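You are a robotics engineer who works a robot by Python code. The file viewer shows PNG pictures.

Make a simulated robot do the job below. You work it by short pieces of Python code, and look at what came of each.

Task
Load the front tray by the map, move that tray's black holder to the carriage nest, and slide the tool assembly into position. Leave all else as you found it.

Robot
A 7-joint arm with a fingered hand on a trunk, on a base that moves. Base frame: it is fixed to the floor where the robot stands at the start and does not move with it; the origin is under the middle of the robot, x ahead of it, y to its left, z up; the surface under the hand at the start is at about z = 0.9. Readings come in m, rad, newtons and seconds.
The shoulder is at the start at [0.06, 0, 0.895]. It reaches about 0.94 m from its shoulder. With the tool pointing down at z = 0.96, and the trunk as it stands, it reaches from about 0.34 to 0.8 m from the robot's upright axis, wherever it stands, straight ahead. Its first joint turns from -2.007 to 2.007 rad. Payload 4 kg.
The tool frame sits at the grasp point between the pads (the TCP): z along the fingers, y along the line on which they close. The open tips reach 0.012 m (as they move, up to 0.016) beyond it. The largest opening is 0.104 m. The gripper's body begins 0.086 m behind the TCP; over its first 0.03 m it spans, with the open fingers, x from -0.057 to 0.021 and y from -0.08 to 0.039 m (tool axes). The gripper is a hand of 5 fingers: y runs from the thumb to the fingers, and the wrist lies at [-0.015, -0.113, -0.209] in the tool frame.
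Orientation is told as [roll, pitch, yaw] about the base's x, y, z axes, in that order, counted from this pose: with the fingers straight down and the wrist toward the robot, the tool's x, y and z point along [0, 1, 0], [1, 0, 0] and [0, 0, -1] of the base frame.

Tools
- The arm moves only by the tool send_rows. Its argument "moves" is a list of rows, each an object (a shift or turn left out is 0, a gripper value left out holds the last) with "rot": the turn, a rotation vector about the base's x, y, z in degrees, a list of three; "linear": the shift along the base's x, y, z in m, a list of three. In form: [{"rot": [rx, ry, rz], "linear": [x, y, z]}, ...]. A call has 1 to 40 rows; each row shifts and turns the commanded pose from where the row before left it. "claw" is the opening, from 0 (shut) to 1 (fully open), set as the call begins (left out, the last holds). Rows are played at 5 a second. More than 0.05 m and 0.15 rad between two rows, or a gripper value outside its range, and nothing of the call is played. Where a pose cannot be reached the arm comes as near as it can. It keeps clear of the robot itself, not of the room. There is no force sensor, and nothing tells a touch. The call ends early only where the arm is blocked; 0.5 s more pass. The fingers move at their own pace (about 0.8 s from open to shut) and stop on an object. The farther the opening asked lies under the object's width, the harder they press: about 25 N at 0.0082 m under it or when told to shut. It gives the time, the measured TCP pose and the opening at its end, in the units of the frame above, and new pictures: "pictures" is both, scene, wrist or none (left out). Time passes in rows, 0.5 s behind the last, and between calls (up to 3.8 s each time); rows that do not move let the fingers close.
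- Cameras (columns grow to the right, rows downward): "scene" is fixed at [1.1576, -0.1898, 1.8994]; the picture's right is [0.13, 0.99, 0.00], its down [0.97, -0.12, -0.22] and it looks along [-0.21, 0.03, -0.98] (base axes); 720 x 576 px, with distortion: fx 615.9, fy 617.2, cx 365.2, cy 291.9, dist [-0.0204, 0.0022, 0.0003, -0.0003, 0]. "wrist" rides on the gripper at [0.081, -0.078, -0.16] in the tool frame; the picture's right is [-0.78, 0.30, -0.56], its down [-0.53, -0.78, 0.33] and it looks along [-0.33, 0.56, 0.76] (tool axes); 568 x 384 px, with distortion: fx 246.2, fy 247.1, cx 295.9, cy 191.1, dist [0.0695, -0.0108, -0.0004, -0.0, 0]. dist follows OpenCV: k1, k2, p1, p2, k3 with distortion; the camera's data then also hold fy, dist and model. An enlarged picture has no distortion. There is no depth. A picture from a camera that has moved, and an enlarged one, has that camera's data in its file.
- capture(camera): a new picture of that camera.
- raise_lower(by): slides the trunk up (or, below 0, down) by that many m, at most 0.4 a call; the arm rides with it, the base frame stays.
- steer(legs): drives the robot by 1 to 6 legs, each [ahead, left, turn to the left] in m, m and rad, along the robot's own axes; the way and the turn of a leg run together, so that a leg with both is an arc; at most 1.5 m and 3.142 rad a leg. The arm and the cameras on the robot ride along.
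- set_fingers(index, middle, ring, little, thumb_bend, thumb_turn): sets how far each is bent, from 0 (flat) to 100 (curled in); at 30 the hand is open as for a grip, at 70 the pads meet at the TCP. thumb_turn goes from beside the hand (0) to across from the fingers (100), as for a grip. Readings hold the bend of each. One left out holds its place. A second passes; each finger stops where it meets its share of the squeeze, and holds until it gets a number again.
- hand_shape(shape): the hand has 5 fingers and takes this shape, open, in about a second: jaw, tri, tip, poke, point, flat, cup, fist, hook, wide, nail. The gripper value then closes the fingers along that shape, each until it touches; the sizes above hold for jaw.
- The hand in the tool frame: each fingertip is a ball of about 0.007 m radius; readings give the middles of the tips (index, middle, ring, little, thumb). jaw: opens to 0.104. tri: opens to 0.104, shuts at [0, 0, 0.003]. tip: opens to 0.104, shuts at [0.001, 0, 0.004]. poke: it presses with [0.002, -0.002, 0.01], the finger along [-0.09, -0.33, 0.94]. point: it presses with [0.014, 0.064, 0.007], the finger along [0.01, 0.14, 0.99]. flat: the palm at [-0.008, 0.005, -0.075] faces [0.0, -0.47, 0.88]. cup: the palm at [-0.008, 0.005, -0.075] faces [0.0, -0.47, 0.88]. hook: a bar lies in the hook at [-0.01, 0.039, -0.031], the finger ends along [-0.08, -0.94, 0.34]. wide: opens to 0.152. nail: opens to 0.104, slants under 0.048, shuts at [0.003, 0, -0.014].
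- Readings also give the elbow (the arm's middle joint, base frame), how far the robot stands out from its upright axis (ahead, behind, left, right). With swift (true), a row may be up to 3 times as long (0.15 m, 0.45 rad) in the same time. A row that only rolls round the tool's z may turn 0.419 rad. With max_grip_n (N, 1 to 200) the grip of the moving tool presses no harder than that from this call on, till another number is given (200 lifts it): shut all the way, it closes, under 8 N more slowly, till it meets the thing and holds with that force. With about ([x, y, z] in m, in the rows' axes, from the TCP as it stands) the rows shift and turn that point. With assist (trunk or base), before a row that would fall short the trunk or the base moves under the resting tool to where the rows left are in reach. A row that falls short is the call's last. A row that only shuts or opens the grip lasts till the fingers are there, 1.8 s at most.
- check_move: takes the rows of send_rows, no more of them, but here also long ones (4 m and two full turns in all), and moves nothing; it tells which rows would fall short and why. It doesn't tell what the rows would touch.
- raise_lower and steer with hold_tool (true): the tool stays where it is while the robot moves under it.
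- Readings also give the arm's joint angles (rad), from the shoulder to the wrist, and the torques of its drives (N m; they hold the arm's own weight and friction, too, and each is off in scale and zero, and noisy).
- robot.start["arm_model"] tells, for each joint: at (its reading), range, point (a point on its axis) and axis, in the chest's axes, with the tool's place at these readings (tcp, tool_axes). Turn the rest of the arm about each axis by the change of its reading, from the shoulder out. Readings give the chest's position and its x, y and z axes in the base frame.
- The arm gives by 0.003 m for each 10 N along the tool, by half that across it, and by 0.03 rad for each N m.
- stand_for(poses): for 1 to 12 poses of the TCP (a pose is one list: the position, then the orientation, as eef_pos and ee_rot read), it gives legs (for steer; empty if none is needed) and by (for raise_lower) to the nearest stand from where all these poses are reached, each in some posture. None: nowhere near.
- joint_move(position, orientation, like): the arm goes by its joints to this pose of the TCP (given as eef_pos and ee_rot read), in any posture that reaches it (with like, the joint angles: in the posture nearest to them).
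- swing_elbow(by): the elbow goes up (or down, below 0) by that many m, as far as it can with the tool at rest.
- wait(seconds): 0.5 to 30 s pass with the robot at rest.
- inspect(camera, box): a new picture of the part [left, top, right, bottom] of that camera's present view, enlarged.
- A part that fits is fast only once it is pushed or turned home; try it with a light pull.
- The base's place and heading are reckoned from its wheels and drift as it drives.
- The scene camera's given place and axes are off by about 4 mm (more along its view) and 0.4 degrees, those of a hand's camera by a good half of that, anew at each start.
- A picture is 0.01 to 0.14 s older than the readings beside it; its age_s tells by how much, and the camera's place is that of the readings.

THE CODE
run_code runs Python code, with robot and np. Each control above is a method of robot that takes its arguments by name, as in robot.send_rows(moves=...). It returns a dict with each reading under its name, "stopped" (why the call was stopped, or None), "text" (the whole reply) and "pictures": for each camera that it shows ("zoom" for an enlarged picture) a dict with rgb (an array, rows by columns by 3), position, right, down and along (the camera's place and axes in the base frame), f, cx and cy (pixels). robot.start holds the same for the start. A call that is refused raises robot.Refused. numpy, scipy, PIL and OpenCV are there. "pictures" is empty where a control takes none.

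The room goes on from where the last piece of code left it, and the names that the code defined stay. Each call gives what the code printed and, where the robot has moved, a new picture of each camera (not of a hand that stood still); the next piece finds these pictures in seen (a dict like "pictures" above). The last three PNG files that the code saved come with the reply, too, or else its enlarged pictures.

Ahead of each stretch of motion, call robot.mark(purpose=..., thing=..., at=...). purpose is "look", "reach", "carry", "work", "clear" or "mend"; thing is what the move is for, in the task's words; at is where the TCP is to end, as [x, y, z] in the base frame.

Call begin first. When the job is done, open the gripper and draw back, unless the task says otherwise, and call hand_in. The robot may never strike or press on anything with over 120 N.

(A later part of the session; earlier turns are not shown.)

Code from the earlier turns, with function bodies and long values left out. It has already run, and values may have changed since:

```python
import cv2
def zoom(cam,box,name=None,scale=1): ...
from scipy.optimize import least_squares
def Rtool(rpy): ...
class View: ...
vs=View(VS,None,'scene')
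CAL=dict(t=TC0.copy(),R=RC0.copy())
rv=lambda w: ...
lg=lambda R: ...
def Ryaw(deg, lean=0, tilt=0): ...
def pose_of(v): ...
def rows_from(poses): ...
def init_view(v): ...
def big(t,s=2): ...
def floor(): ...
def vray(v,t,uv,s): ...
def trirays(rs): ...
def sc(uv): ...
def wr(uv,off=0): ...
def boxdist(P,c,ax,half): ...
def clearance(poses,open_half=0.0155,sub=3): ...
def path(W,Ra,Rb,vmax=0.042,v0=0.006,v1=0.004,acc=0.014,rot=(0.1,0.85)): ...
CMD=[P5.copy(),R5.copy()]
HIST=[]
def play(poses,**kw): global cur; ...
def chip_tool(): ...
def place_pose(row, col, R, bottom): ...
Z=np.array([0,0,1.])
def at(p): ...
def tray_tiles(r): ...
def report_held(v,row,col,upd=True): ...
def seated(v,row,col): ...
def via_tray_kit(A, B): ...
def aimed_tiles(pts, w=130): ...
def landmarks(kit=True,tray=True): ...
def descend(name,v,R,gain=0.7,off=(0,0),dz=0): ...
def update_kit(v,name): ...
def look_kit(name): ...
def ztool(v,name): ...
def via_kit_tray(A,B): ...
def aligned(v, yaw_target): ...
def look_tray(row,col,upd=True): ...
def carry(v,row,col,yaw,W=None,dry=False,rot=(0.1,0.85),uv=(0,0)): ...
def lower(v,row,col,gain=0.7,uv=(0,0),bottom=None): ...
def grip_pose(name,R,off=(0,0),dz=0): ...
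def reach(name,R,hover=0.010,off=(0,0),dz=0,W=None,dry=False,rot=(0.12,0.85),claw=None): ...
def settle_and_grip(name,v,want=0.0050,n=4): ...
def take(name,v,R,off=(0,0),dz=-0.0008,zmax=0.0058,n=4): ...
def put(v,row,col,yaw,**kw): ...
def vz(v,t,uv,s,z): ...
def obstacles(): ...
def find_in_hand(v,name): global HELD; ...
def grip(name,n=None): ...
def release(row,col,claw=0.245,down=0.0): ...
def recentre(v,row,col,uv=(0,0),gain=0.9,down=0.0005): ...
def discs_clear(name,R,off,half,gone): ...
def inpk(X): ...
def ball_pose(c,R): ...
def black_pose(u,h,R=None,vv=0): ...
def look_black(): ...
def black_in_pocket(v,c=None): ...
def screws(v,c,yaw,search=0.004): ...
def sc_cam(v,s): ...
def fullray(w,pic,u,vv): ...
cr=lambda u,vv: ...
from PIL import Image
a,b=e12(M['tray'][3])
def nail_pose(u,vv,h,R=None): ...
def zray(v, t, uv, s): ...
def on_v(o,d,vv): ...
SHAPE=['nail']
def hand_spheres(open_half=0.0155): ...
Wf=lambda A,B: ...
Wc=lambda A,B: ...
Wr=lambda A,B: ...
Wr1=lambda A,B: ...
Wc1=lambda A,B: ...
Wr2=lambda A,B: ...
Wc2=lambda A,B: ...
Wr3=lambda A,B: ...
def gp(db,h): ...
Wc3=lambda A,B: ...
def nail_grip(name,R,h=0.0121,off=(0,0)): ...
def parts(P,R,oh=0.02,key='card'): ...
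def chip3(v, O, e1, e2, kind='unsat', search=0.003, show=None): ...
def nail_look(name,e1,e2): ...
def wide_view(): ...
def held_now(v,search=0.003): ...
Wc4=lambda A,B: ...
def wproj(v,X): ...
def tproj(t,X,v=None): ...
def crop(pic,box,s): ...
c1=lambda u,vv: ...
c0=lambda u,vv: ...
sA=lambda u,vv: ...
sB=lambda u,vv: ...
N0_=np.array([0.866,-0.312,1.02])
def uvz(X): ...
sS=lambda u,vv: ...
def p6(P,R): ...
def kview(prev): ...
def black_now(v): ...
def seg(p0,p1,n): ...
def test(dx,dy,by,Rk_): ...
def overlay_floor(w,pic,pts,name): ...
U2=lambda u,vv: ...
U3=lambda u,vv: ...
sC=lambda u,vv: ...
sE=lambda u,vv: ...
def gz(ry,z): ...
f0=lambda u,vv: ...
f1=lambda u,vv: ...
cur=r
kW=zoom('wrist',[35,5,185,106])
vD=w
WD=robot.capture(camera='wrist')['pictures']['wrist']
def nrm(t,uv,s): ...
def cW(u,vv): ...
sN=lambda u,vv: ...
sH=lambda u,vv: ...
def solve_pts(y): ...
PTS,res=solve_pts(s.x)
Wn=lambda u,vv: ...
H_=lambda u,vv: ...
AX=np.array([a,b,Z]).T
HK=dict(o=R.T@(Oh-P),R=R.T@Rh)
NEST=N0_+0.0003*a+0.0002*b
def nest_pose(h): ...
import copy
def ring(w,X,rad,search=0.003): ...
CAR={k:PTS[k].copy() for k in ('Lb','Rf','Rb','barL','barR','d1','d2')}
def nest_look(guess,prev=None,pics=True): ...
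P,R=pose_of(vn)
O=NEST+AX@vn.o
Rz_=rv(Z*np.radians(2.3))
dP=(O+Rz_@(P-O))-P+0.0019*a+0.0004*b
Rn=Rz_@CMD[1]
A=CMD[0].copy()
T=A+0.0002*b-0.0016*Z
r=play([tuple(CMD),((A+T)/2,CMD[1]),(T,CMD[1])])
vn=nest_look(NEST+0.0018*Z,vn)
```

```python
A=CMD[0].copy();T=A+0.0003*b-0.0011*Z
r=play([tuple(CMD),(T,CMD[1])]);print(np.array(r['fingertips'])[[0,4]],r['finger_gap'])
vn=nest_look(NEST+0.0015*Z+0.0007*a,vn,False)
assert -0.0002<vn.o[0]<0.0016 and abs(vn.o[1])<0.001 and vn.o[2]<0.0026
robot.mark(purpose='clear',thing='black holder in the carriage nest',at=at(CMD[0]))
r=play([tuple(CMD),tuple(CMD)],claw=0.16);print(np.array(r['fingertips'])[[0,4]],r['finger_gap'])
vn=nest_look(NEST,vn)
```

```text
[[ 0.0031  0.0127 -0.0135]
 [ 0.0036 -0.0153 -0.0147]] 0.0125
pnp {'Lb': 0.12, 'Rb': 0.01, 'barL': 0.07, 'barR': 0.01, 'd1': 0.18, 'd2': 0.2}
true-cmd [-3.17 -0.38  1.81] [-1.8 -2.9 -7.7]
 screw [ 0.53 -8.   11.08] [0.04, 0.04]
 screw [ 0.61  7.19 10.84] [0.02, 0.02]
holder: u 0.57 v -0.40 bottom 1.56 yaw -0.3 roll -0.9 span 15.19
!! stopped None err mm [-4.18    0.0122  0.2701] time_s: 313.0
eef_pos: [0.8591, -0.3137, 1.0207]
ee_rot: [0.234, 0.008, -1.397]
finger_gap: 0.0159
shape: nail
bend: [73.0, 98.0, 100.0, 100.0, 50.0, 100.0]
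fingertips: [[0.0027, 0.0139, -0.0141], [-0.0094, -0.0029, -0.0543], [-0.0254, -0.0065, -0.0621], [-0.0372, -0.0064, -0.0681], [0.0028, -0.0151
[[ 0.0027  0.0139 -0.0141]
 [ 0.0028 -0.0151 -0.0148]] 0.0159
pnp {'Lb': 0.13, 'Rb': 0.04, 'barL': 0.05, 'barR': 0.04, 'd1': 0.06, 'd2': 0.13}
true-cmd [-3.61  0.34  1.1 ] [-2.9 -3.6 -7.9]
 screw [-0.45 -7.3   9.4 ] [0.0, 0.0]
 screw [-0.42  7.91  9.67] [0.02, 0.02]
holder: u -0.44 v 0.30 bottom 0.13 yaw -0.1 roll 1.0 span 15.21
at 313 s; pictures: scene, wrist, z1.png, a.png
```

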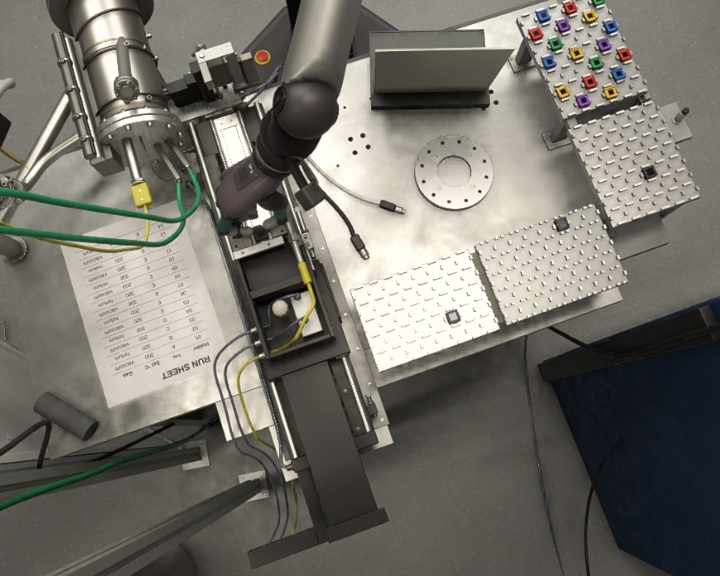

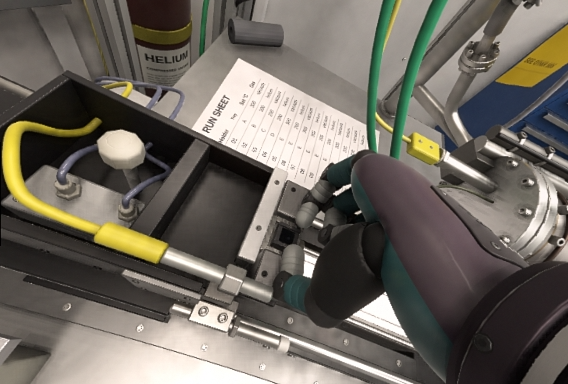

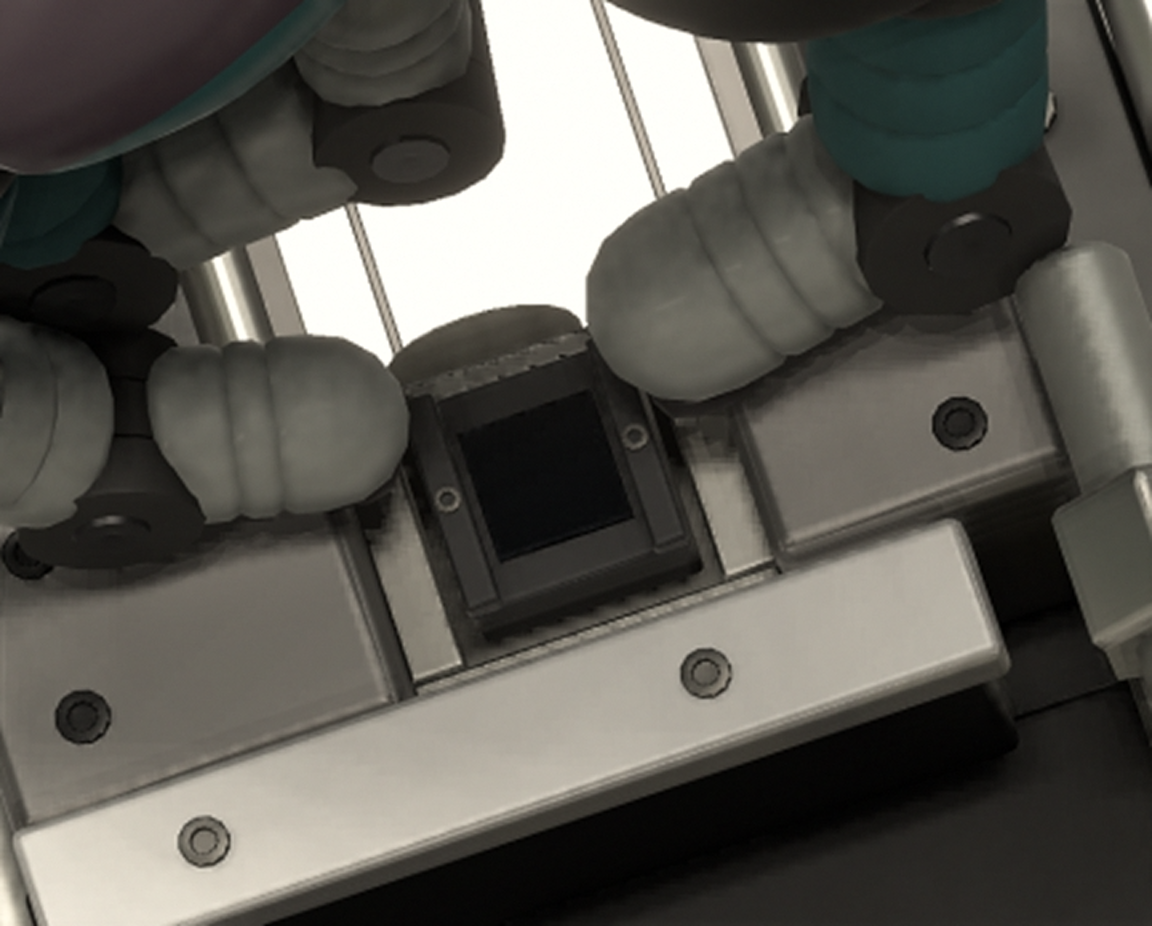

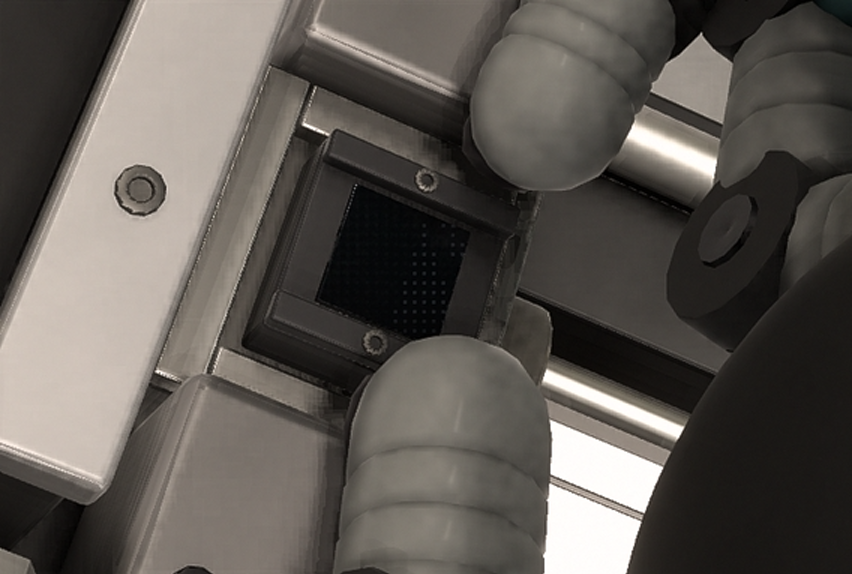

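```python
kW2=zoom('wrist',[0,70,210,212],'z1.png',2)
kW3=zoom('wrist',[75,115,170,179],'z2.png',2)
kS=zoom('scene',[255,285,315,333],'z3.png',1.6)
vKN=vn
```

```text
at 313 s; pictures: z1.png, z2.png, z3.png
```

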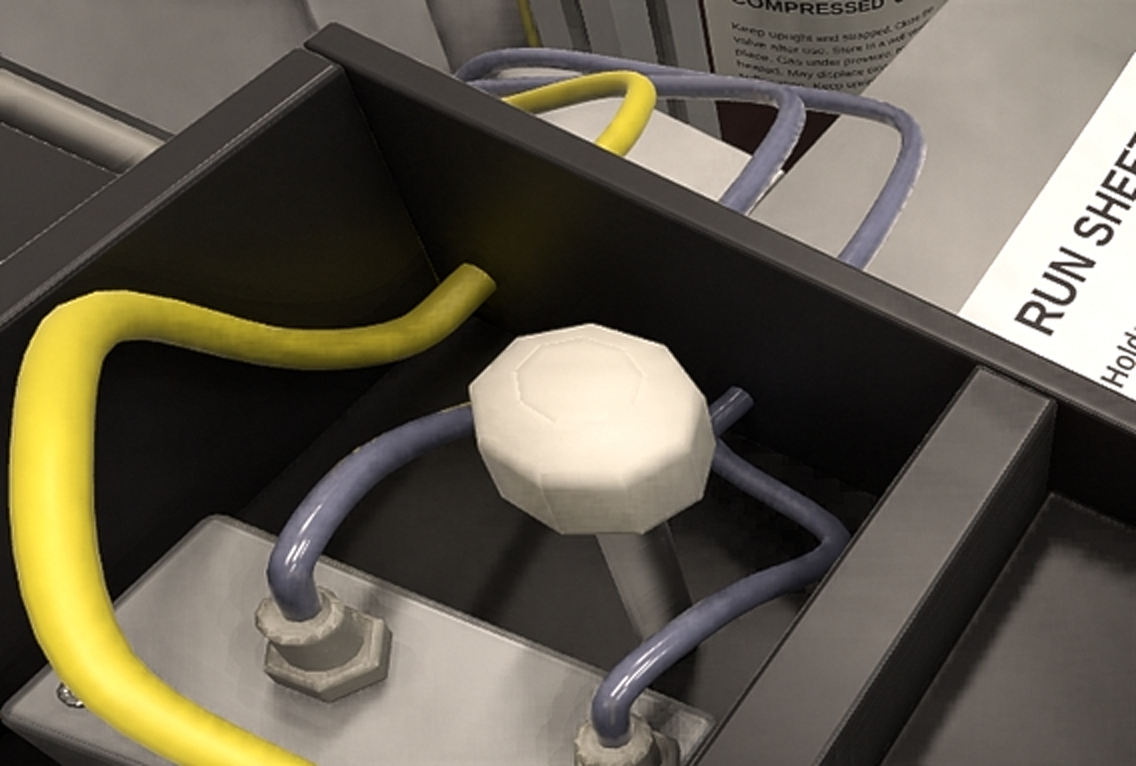

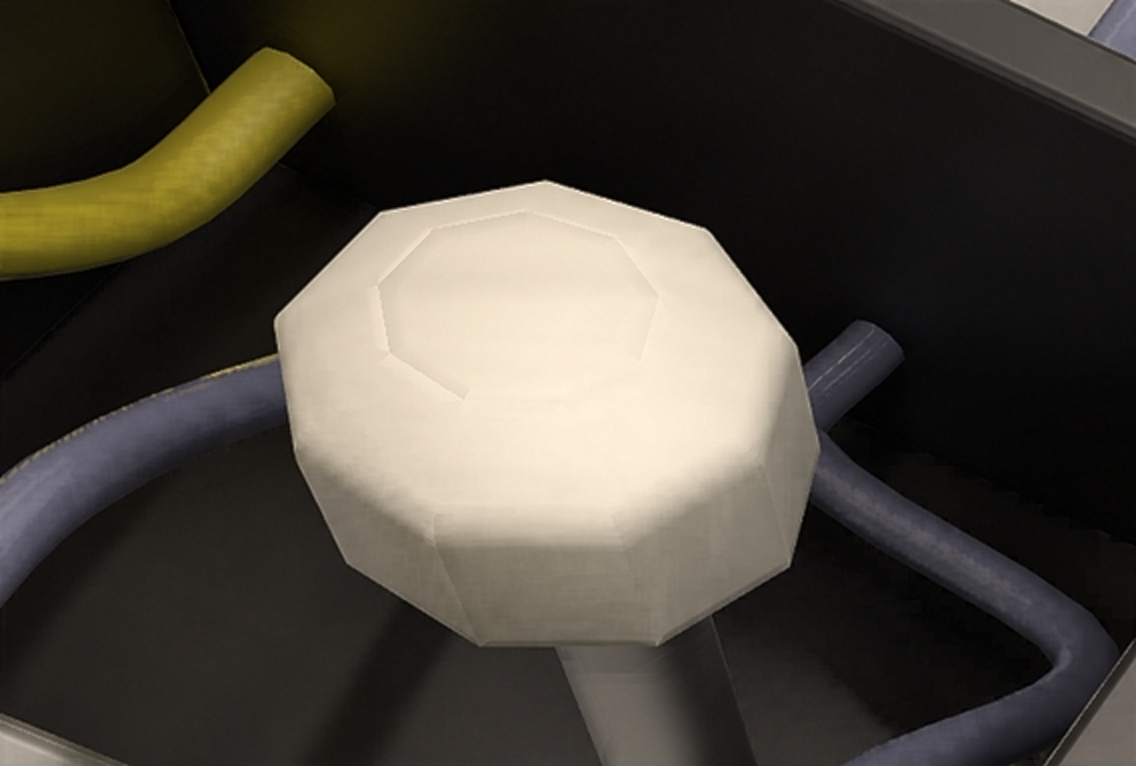

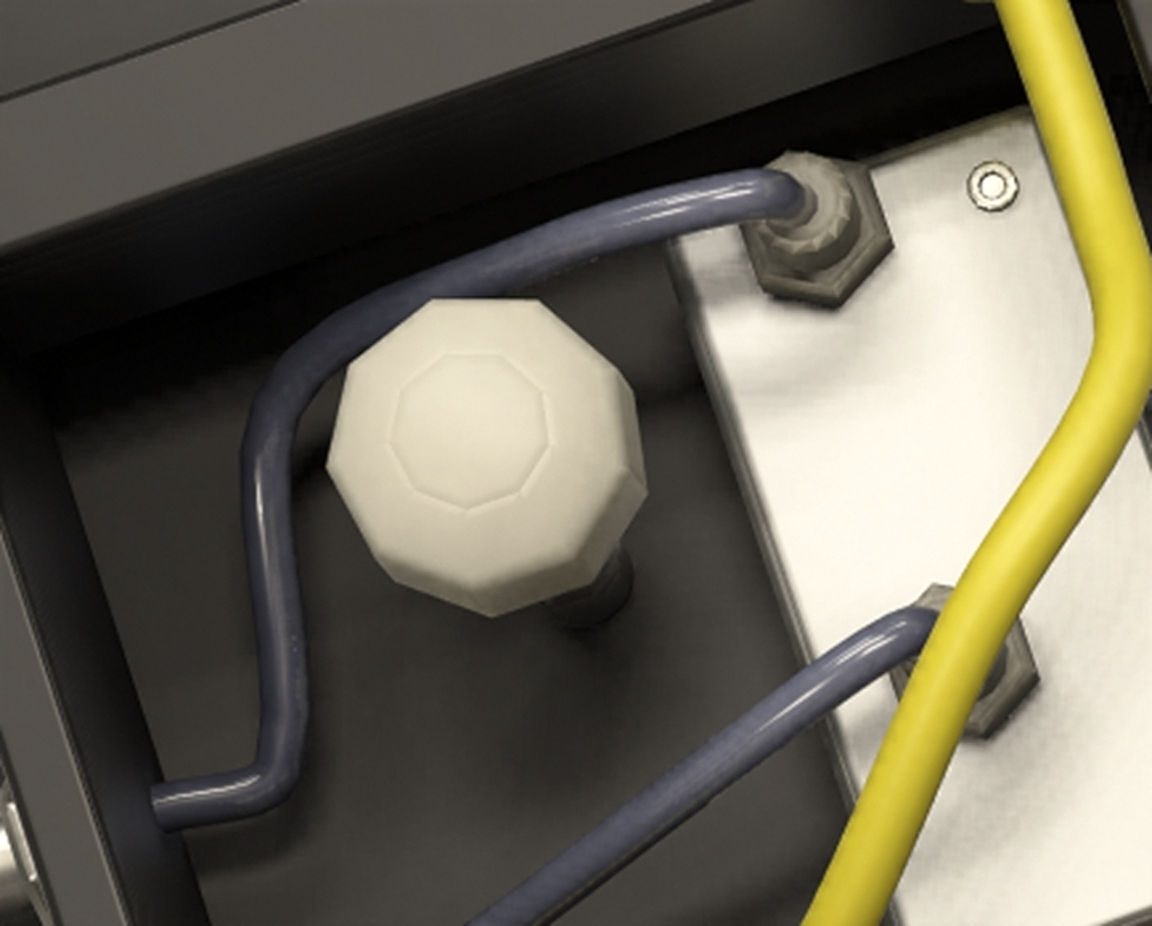

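```python
K3=lambda u,vv:vray(vKN,kW3,(u,vv),2);K2=lambda u,vv:vray(vKN,kW2,(u,vv),2);K0=lambda u,vv:vray(vD,kW,(u,vv),2);sK_=lambda u,vv:vray(vs,kS,(u,vv),1.6)
for k,rs in {'top centre':[sK_(470,430),K3(520,308),K0(622,222)],'crossbar R far':[sB(318,333),K2(980,365),K0(900,303)],'crossbar R near':[sB(302,288),K2(1055,402),K0(955,339)],
             'box far R corner':[sB(440,712),K2(342,68),K0(478,45)],'fitting near':[sK_(805,200),K2(612,742)],'fitting far':[sK_(945,640),K2(295,612)]}.items():
    X,e=trirays(rs);print(k,uvz(X),e)
KC,_=trirays([sK_(470,430),K3(520,308),K0(622,222)])
# rim corners lie on a circle round the knob's axis: fit radius and heights
def fit_ring(rays):
    s=least_squares(lambda y:[np.linalg.norm((gz(r_,y[1])-KC)[:2])-y[0] for r_ in rays],[0.011,1.043],x_scale=0.001);return (s.x*1e3).round(1),(s.fun*1e3).round(2)
print('upper rim',fit_ring([K3(*q) for q in [(275,320),(381,212),(546,180),(708,230),(795,345),(760,458),(620,545),(437,542)]]))
print('lower rim',fit_ring([K3(*q) for q in [(345,560),(480,645),(658,645),(788,565),(820,447)]]))
# yellow lead: closest approach of scene rays to the hand camera's centre line
yl=[K2(*q) for q in [(250,760),(150,715),(90,660),(60,560),(52,450),(60,360),(100,318),(180,322),(280,348),(380,342),(470,285)]]
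for q in [(735,350),(720,410),(680,470),(650,540),(620,590),(570,640),(500,675)]:
    best=min(((trirays([sB(*q),(o1,(d1*(1-k)+d2*k)/np.linalg.norm(d1*(1-k)+d2*k))])) for (o1,d1),(o2,d2) in zip(yl[:-1],yl[1:]) for k in np.linspace(0,1,10)),key=lambda t:t[1][0])
    print('lead',uvz(best[0]),best[1][0])
```

```text
top centre [ 120.3   -4.8 1049.3] [0.01, 0.23, 0.23]
crossbar R far [  91.5  -40.  1034. ] [0.31, 0.14, 0.2]
crossbar R near [  80.7  -40.6 1032.8] [0.41, 0.2, 0.46]
box far R corner [ 176.7  -40.4 1032.9] [0.84, 0.26, 0.6]
fitting near [ 105.2   22.5 1020.2] [0.13, 0.13]
fitting far [ 141.3   22.2 1020.7] [0.06, 0.06]
upper rim (array([  11.5, 1044.6]), array([-0.36, -0.02,  0.19,  0.08,  0.12, -0.04,  0.14, -0.11]))
lower rim (array([  11.5, 1034.5]), array([-0.23, -0.13,  0.07,  0.1 ,  0.19]))
lead [ 126.8   43.  1043.5] 0.02
lead [ 139.5   36.2 1051.5] 0.01
lead [ 149.1   24.4 1053.5] 0.12
lead [ 159.7   13.7 1046.3] 0.0
lead [ 166.     4.1 1036.8] 0.08
lead [ 168.7  -11.1 1013.4] 0.07
lead [ 168.8  -29.  1001. ] 0.28
at 313 s; pictures: none, as the robot has not moved
```

```python
KC=N0_+0.1203*a-0.0048*b;KC[2]=1.0398
P,R=pose_of(vn);ERRP=P-CMD[0]-0.0008*Z;ERRR=R@CMD[1].T
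for lean in (13,16,20):
    Rk_=ERRR.T@Ryaw(-78,lean);G=KC-Rk_@np.array([-0.002,0.001,0.0036])-ERRP
    ps=[tuple(CMD)]+seg(tuple(CMD),(CMD[0]+0.06*Z,CMD[1]),2);ps+=seg(ps[-1],(G+0.05*Z,Rk_),4);ps+=seg(ps[-1],(G+0.01*a,Rk_),2);ps+=seg(ps[-1],(G-0.255*a,Rk_),8)
    print(lean,robot.check_move(moves=rows_from(ps))['text'].split('\n')[0])
Rk_=ERRR.T@Ryaw(-78,15);G=KC-Rk_@np.array([-0.002,0.001,0.0036])-ERRP;A=CMD[0].copy()
ps=path([A,A+0.02*Z-0.001*a,A+0.06*Z,G+0.045*Z-0.03*a,G+0.042*Z],CMD[1],Rk_,v0=0.002,acc=0.008,rot=(0.3,0.9),v1=0.008)
print(len(ps),[uvz(p_[0]) for p_ in ps])
robot.mark(purpose='clear',thing='black holder in the carriage nest',at=at(A+0.05*Z))
r=play(ps);print(r['joint angles'])
zz_=zoom('scene',[232,209,292,257],'z1.png',1.3)
```

```text
13 would fall short: row 6, 7 (row 6: joint 4 at its end (1 is at the shoulder); short by 0.004 m and 0.0 rad; another posture of the arm reaches the last pose; with assist the robot looks for a place from which the rows are in reach)
16 every row is in reach
20 every row is in reach
11 [array([  -3. ,   -1.1, 1020.4]), array([  -3.3,   -1.1, 1025.7]), array([  -3.7,   -1.1, 1037.6]), array([  -3.6,   -1.1, 1056.4]), array([   9.1,   -1.6, 1076.4]), array([  37.4,   -2.7, 1083.6]), array([  62.9,   -3.6, 1085.8]), array([  84.5,   -4.4, 1087. ]), array([ 102. ,   -4.8, 1087.3]), array([ 115.4,   -4.9, 1086.4]), array([ 124.8,   -4.9, 1085.5])]
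!! stopped None err mm [-3.7233  1.4692  0.6047] time_s: 316.5
eef_pos: [0.9853, -0.2892, 1.0861]
ee_rot: [0.253, -0.004, -1.358]
finger_gap: 0.0176
shape: nail
bend: [72.0, 93.0, 95.0, 96.0, 50.0, 100.0]
fingertips: [[0.0032, 0.0156, -0.0143], [-0.0077, -0.0037, -0.0476], [-0.0245, -0.0063, -0.0553], [-0.0366, -0.0084, -0.0614], [0.0028, -0.0151,
[-0.054, 1.398, -0.651, 0.241, 0.047, 1.169, 1.484]
at 316 s; pictures: scene, wrist, z1.png
```

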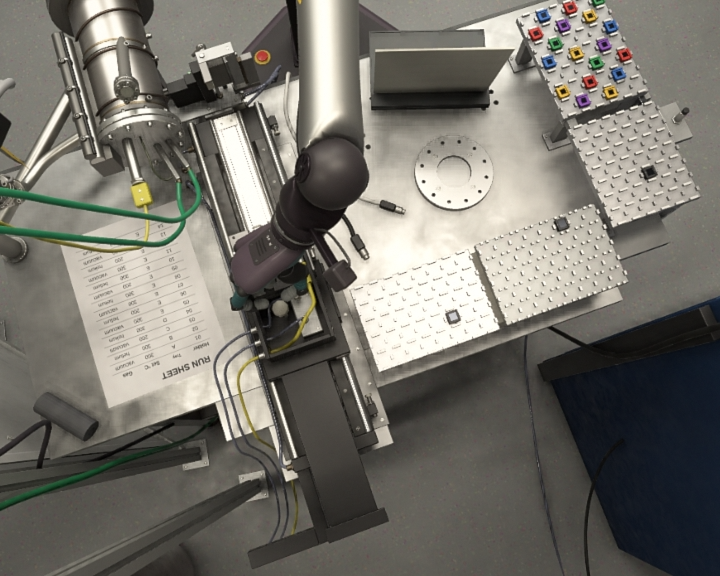

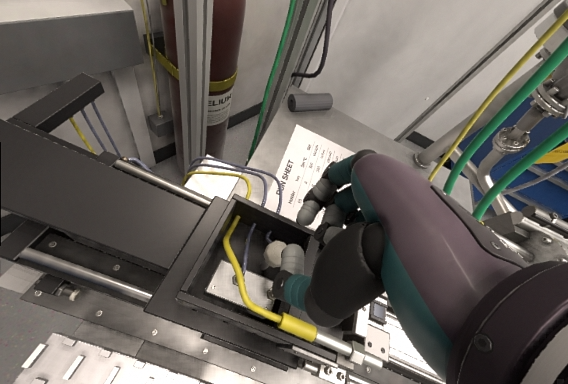

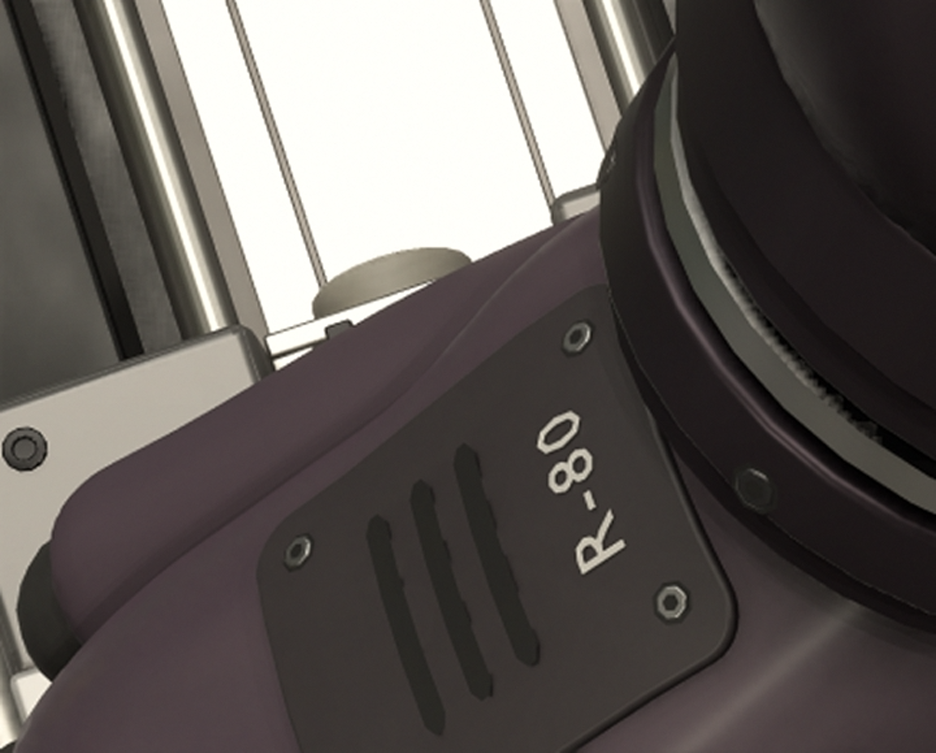

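```python
robot.mark(purpose='reach',thing="the tool assembly's knob",at=at(KC))
cur=robot.hand_shape(shape='tri');print(cur['fingertips'])
ERRP=np.array(cur['eef_pos'])-CMD[0]+np.array([0.0006,0.0003,0.0008])
Rk_=ERRR.T@Ryaw(-78,18);G=KC-Rk_@np.array([-0.002,0.001,0.0036])-ERRP;A=CMD[0].copy()
ps=[tuple(CMD)]+[(np.r_[(A+(G-A)*min(1,k*3))[:2],A[2]+(G[2]-A[2])*k],rv(lg(Rk_@CMD[1].T)*min(1,k*3))@CMD[1]) for k in (0.04,0.13,0.28,0.48,0.68,0.85,0.96,1.0)]
print(robot.check_move(moves=rows_from(ps))['text'].split('\n')[0])
def play(poses,**kw):
    global cur
    rows=rows_from([tuple(CMD)]+list(poses[1:]))
    r=robot.send_rows(moves=rows,**kw)
    cur=r; CMD[0],CMD[1]=poses[-1][0].copy(),poses[-1][1].copy()
    err=np.array(r['eef_pos'])-CMD[0];HIST.append(dict(cmd=(CMD[0].copy(),CMD[1].copy()),r=r,v=None))
    print('stopped',r['stopped'],'read-cmd (u,v,z)',(err@AX*1e3).round(1),'torques',r['joint torques'])
    return r
r=play(ps,claw=0.32,max_grip_n=20);print(r['fingertips'],r['finger_gap'],r['joint angles'])
z1_=zoom('wrist',[225,190,365,285],'z1.png',1.6);z2_=zoom('scene',[245,275,320,335],'z2.png',1.4)
```

```text
[[0.008, 0.0568, 0.004], [-0.0084, 0.0548, 0.0043], [-0.0245, -0.0063, -0.0553], [-0.0366, -0.0084, -0.0614], [0.0007, -0.0581, 0.0023]]
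every row is in reach
stopped None read-cmd (u,v,z) [-3.4  0.6 -0.7] torques [-0.71, -23.55, -3.05, -6.48, -0.63, -0.53, 0.05]
[[0.0086, 0.0228, 0.0037], [-0.0094, 0.023, 0.0036], [-0.0256, -0.0071, -0.0549], [-0.0361, -0.0081, -0.0621], [0.0008, -0.0251, 0.0029]] 0.0326 [-0.103, 1.389, -0.653, 0.431, 0.045, 0.97, 1.539]
at 320 s; pictures: scene, wrist, z1.png, z2.png
```

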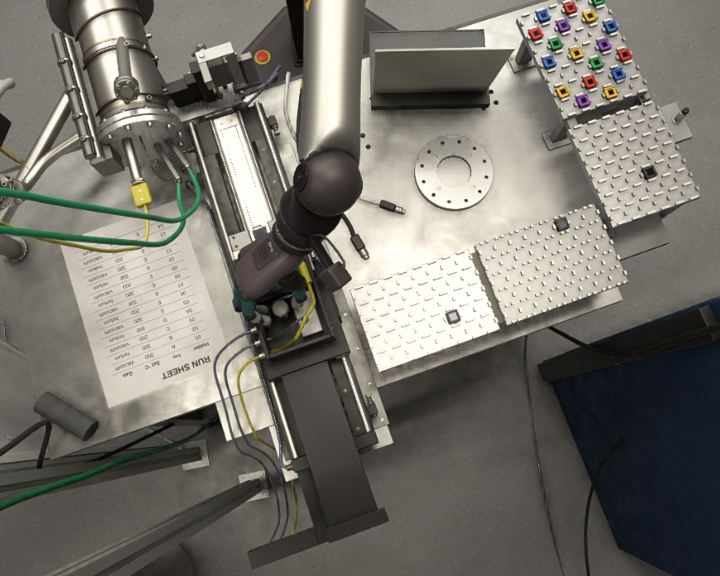

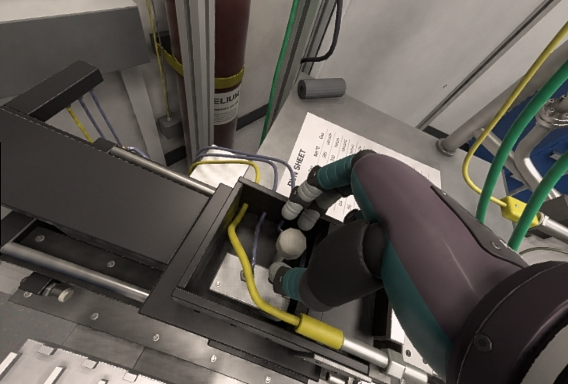

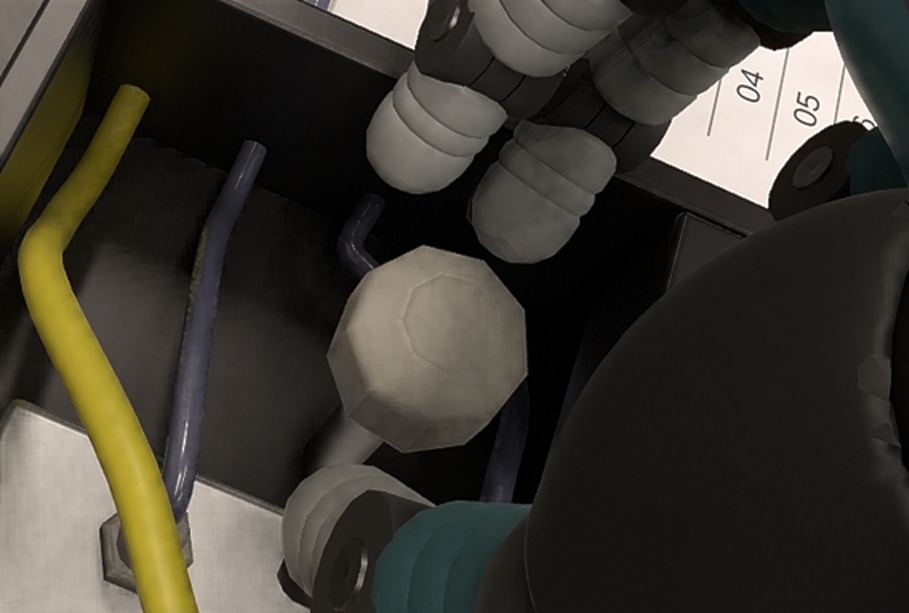

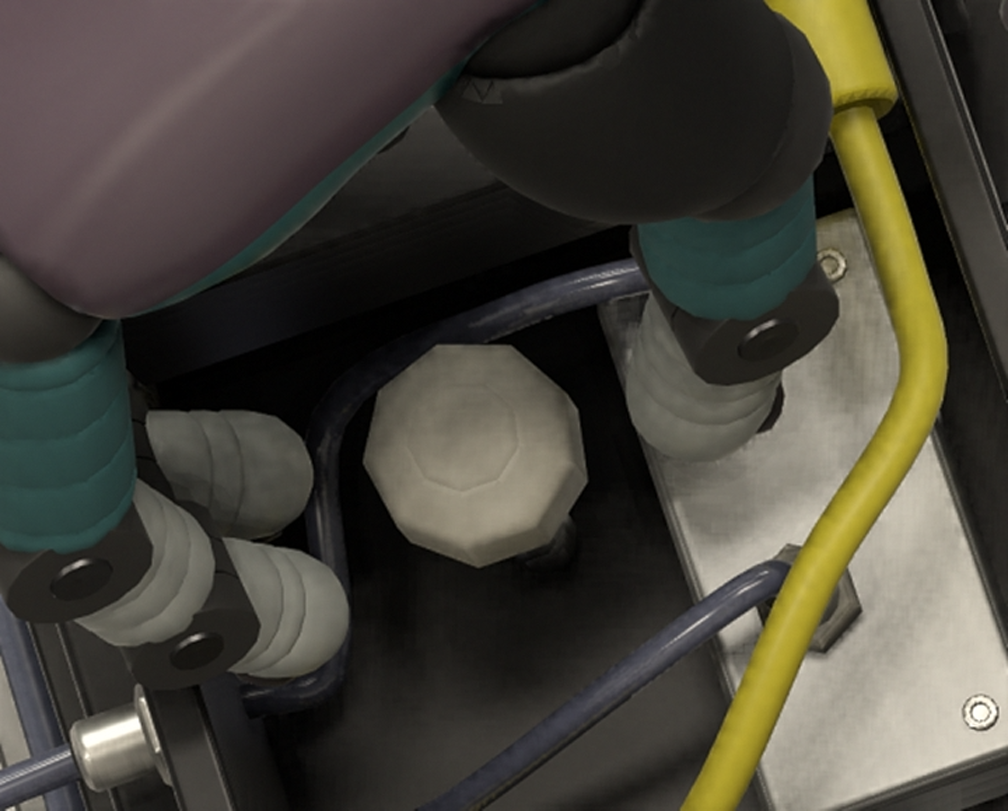

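```python
w=View([z1_],cur);init_view(w);w.p=w.p+vn.dp;w.C=w.C@vn.dC
for k,(s_,w_) in {'knob top':((463,438),(452,320)),'index':((288,612),(419,142)),'middle':((250,472),(522,213)),'thumb':((700,390),(348,530))}.items():
    X,e=trirays([vray(vs,z2_,s_,1.4),vray(w,z1_,w_,1.6)]);print(k,uvz(X),e)
P,R=pose_of(w)
for i in (0,1,4): print(i,uvz(P+R@np.array(cur['fingertips'][i])))
```

```text
knob top [ 120.5   -4.9 1049. ] [0.04, 0.04]
index [ 130.6  -28.5 1041.9] [0.15, 0.15]
middle [ 113.8  -28.5 1035.8] [0.32, 0.32]
thumb [ 122.5   19.9 1042.2] [0.19, 0.19]
0 [ 130.2  -28.3 1041.8]
1 [ 113.   -28.6 1036.4]
4 [ 122.3   19.5 1040.3]
at 320 s; pictures: none, as the robot has not moved
```

```python
A=CMD[0].copy();T=A-0.0017*a
r=play([tuple(CMD),(T,CMD[1]),(T,CMD[1]),(T,CMD[1])],claw=0.15,max_grip_n=12);print(np.array(r['fingertips'])[[0,1,4]],r['finger_gap'])
def carriage_u():
    # travel of the carriage, from the ring on the damper screws / the knob's cap in the scene picture
    pic=robot.capture(camera='scene')['pictures']['scene'];return pic
robot.mark(purpose='work',thing='slide the tool assembly into position',at=at(KC-0.245*a))
A=CMD[0].copy();g0=np.array(cur['eef_pos'])
r=play([tuple(CMD)]+[(A-d*a,CMD[1]) for d in (0.001,0.003,0.0055,0.008)]);print(np.array(r['fingertips'])[[0,1,4]],r['finger_gap'],'moved',((np.array(r['eef_pos'])-g0)@AX*1e3).round(1))
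z1_=zoom('wrist',[225,190,365,285],'z1.png',1.6);z2_=zoom('scene',[245,275,320,335],'z2.png',1.4)
```

```text
stopped None read-cmd (u,v,z) [-4.1  1.6  1.5] torques [1.39, -23.82, -4.27, -6.36, -1.11, -0.75, 0.13]
[[ 0.0094  0.015   0.0033]
 [-0.0087  0.0144  0.0023]
 [ 0.0002 -0.0158  0.0029]] 0.0189
stopped None read-cmd (u,v,z) [-4.2  0.6  0.7] torques [0.34, -22.35, -4.04, -5.79, -0.84, -0.36, 0.0]
[[ 0.009   0.0159  0.0042]
 [-0.0087  0.0123  0.002 ]
 [ 0.     -0.0142  0.0028]] 0.0157 moved [-8.1 -1.  -0.8]
at 323 s; pictures: scene, wrist, z1.png, z2.png
```

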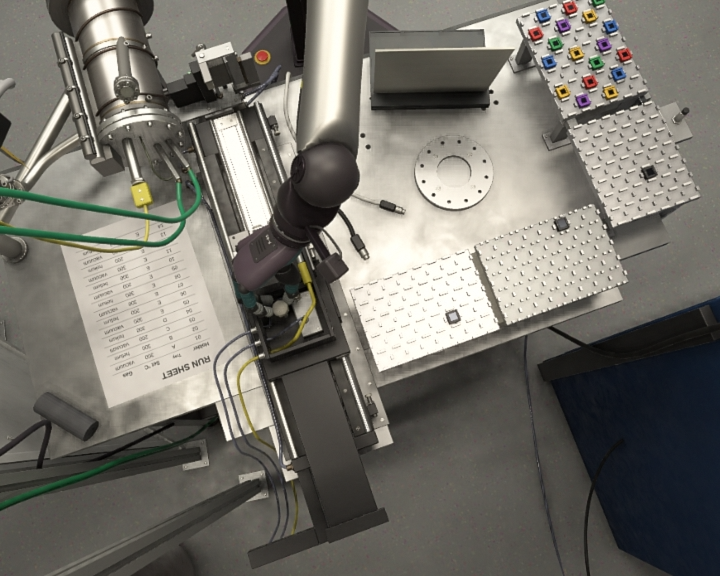

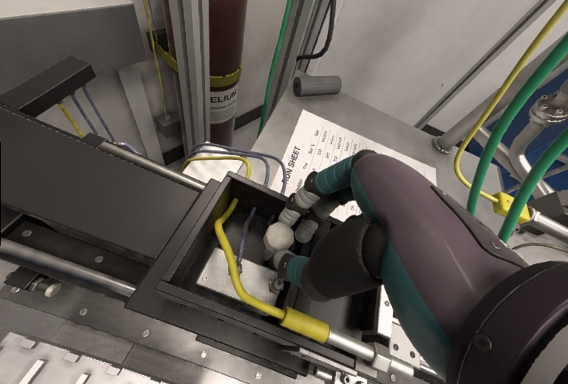

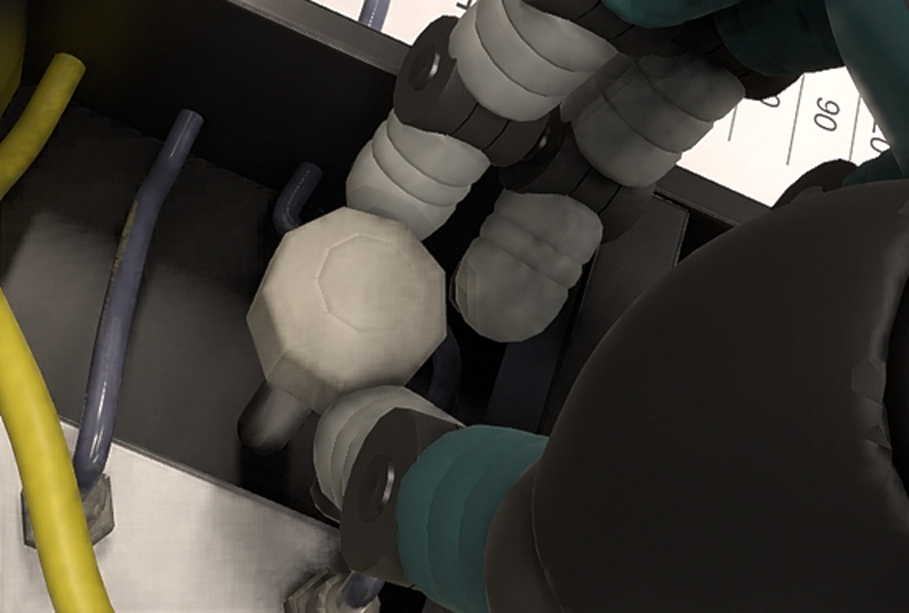

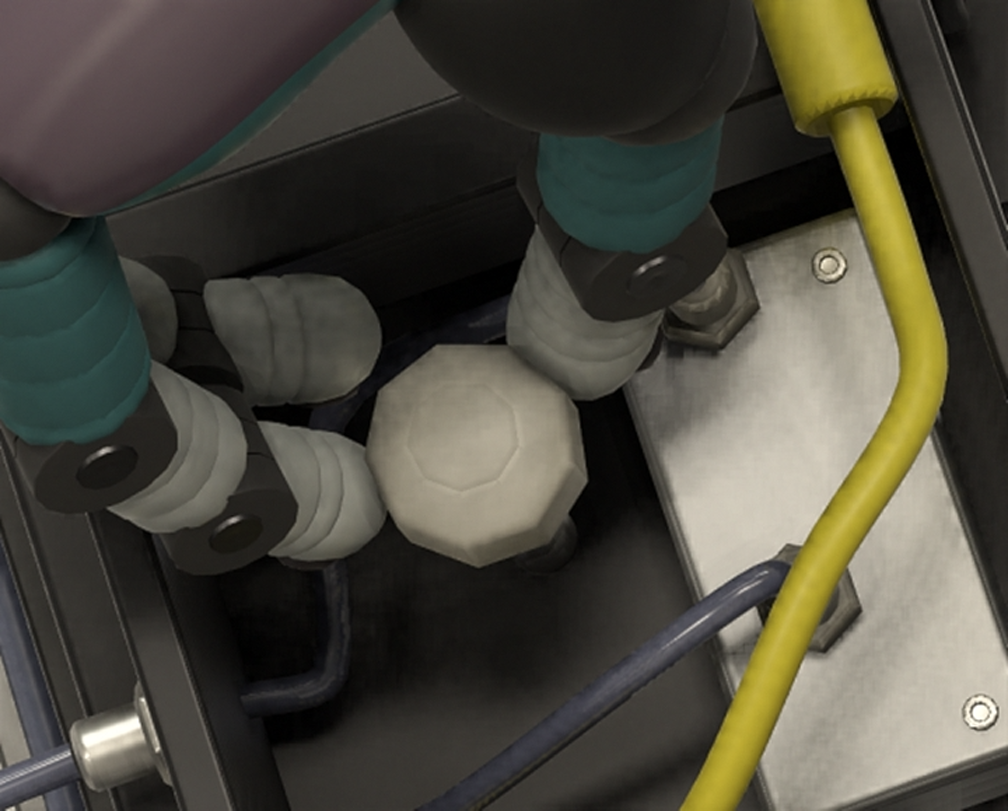

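```python
Image.fromarray(crop(WD,[220,0,420,180],5)).save('z1.png')
zG=zoom('scene',[60,90,240,260],'z2.png',1.4)
```

```text
at 323 s; pictures: z1.png, z2.png
```

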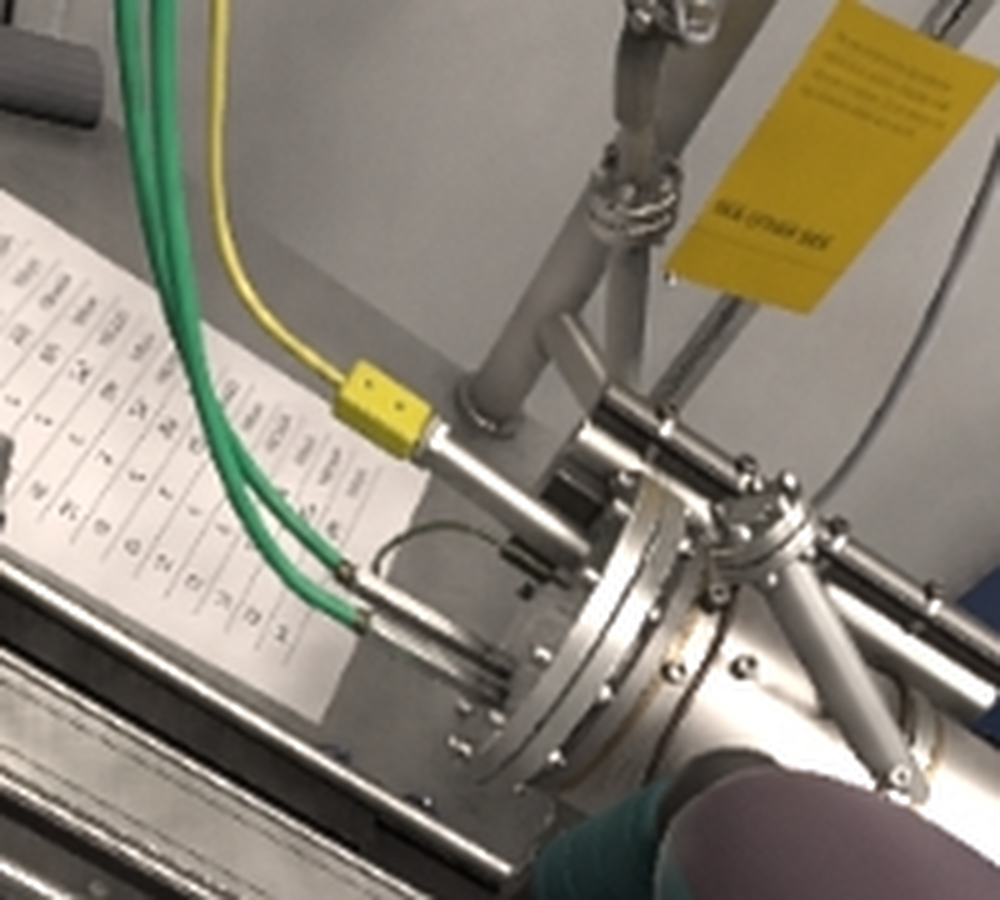

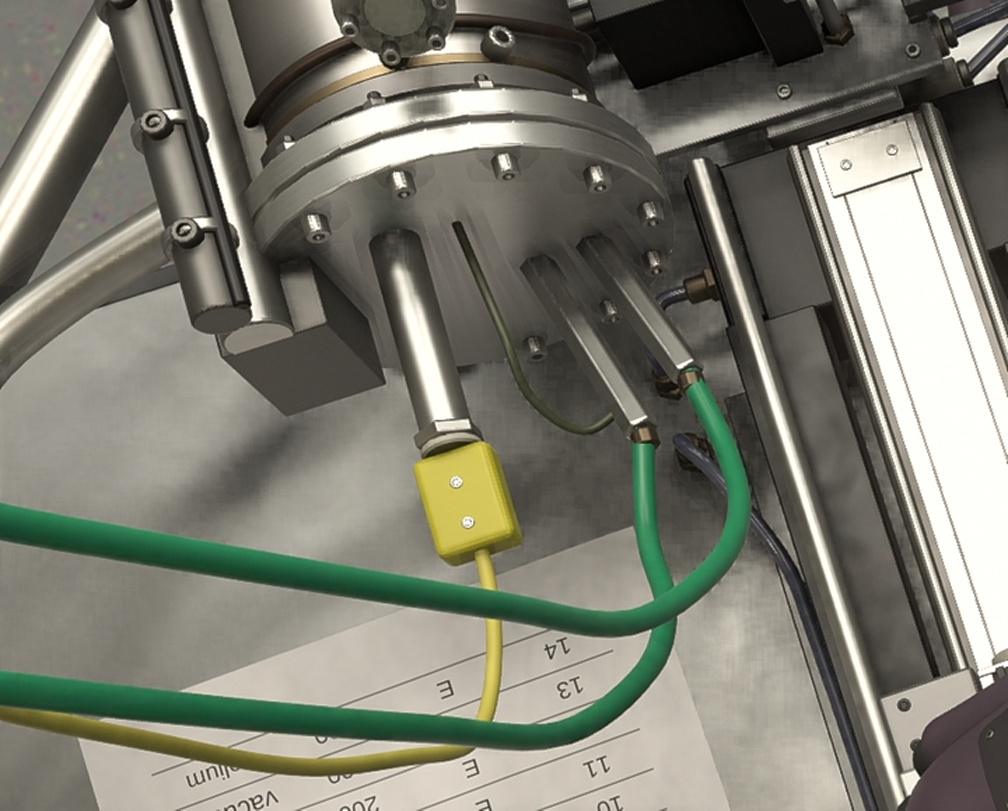

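```python
cD=lambda u,vv:fullray(vD,WD,220+(u+.5)/5-.5,(vv+.5)/5-.5);sG=lambda u,vv:vray(vs,zG,(u,vv),1.4)
def along(sr,line_):
    return min(((trirays([sr,(o1,(d1*(1-k)+d2*k)/np.linalg.norm(d1*(1-k)+d2*k))])) for (o1,d1),(o2,d2) in zip(line_[:-1],line_[1:]) for k in np.linspace(0,1,20)),key=lambda t:t[1][0])
h1=[cD(*q) for q in [(362,620),(310,595),(270,550),(235,485),(205,410),(185,320),(172,200),(165,100),(163,0)]]
HOSE=[]
for q in [(692,380),(720,430),(738,490),(725,555),(680,600),(620,623),(540,612),(400,588),(200,553)]:
    X,e=along(sG(*q),h1);HOSE.append(X);print('hose',uvz(X),e[0])
for k,rs in {'flange bolt a':[sG(505,168),cD(590,577)],'flange bolt b':[sG(598,178),cD(540,655)],'flange bolt c':[sG(652,213),cD(495,718)],'top flange':[sG(393,0),cD(760,515)],'plug':[sG(456,482),cD(400,406)]}.items():
    X,e=trirays(rs);print(k,uvz(X),e)
P,R=pose_of(w)
ERRP=np.array(cur['eef_pos'])-CMD[0]+np.array([0.0006,0.0003,0.0008])
for nm,Rk_ in {'y12 t0':Ryaw(12,0,0),'y12 t-5':Ryaw(12,0,-5),'y12 l-8 t-5':Ryaw(12,-8,-5),'y12 l-8 t-10':Ryaw(12,-8,-10)}.items():
    G=KC-Rk_@np.array([0,0.001,0.0036])-ERRP
    ps=[tuple(CMD)]+seg(tuple(CMD),(CMD[0]+0.025*Z,CMD[1]),1);ps+=seg(ps[-1],(G+0.025*Z+0.004*a,Rk_),12);ps+=seg(ps[-1],(G+0.004*a,Rk_),2);ps+=seg(ps[-1],(G-0.255*a,Rk_),8)
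    SHAPE[0]='tip';S=hand_spheres(0.018);dm=min((np.linalg.norm((S[:,:3]@Rk_.T+G+ERRP-s_*a)[:,None]-np.array(HOSE)[None],axis=2)-S[:,3:4]-0.0035).min() for s_ in np.linspace(0,0.25,26))
    print(nm,robot.check_move(moves=rows_from(ps))['text'].split('\n')[0][:120],'hose clearance',round(dm*1e3,1))
```

```text
hose [-138.1  -73.  1019.1] 0.1
hose [-118.3  -69.1 1019.5] 0.05
hose [ -88.2  -66.7 1037.9] 0.01
hose [ -56.3  -72.  1066.4] 0.01
hose [ -30.6  -82.  1104.6] 0.01
hose [ -77.2 -122.5  993.9] 0.1
hose [-114.2 -158.9  938.3] 0.13
hose [-151.6 -210.5  898.6] 5.72
hose [-174.4 -267.5  872.4] 33.44
flange bolt a [-201.5 -101.4 1067.2] [0.28, 0.28]
flange bolt b [-200.8  -78.3 1045.5] [0.29, 0.29]
flange bolt c [-200.9  -69.8 1015.9] [0.03, 0.03]
top flange [-234.6 -109.  1117. ] [0.38, 0.38]
plug [-113.8 -146.6 1051. ] [0.09, 0.09]
y12 t0 every row is in reach hose clearance 17.8
y12 t-5 every row is in reach hose clearance 18.0
y12 l-8 t-5 every row is in reach hose clearance 27.2
y12 l-8 t-10 every row is in reach hose clearance 27.0
at 323 s; pictures: scene, wrist
```

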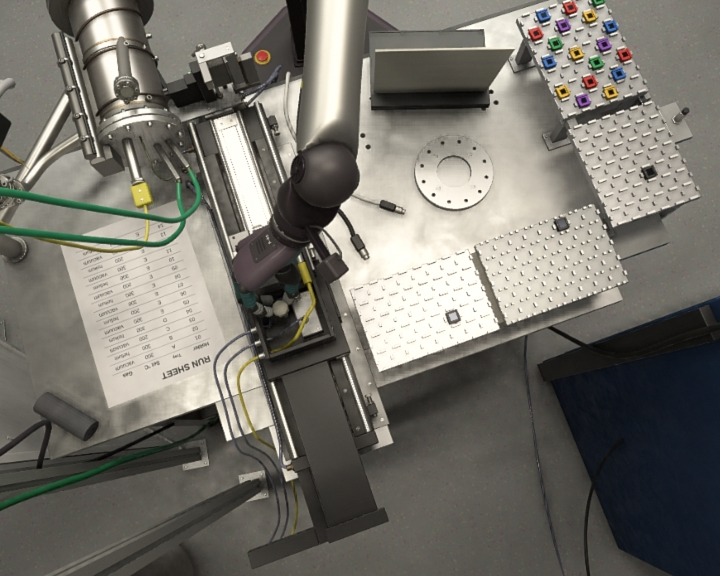

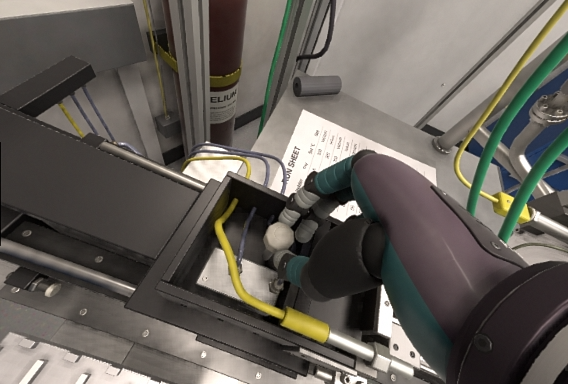

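```python
Rk_=ERRR.T@Ryaw(12,-8,-5);QB=np.array([0.0,0.001,0.0036])
A=CMD[0].copy();Ra=CMD[1].copy();c0_=A+Ra@QB;cK=KC-ERRP
cE=cK+0.003*a+0.010*Z
n=15;ks=np.linspace(0,1,n+1)[1:];wv=lg(Rk_@Ra.T);print(np.degrees(np.linalg.norm(wv)))
ps=[tuple(CMD),(A+0.002*a+0.001*Z,Ra),(A+0.006*a+0.007*Z,Ra)]
c1_=c0_+0.006*a+0.007*Z
for k in ks:
    kr=0.7*k+0.3*(3*k*k-2*k**3);R=rv(wv*kr)@Ra
    c=c1_+(cE-c1_)*min(1,2.5*k)+0.014*np.sin(np.pi*k)**0.6*Z*(k<1);ps.append((c-R@QB,R))
print(robot.check_move(moves=rows_from(ps))['text'].split('\n')[0],max(np.linalg.norm(x['rot']) for x in rows_from(ps)))
robot.mark(purpose='mend',thing="the tool assembly's knob, gripped from behind",at=at(KC))
r=play(ps,claw=0.28);print(np.array(r['fingertips'])[[0,1,4]],r['finger_gap'],r['joint angles'])
z1_=zoom('wrist',[225,190,365,285],'z1.png',1.6);z2_=zoom('scene',[245,275,320,335],'z2.png',1.4)
```

```text
92.57880595101435
every row is in reach 7.09359384264661
stopped None read-cmd (u,v,z) [-3.9  1.5  0.5] torques [-1.49, -23.08, 1.0, -7.95, 0.14, -0.97, 0.08]
[[ 0.0089  0.0207  0.0038]
 [-0.0098  0.0218  0.0043]
 [-0.0001 -0.0233  0.0029]] 0.0274 [0.279, 1.239, 0.29, 0.628, -0.066, 0.569, -0.51]
at 327 s; pictures: scene, wrist, z1.png, z2.png
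```

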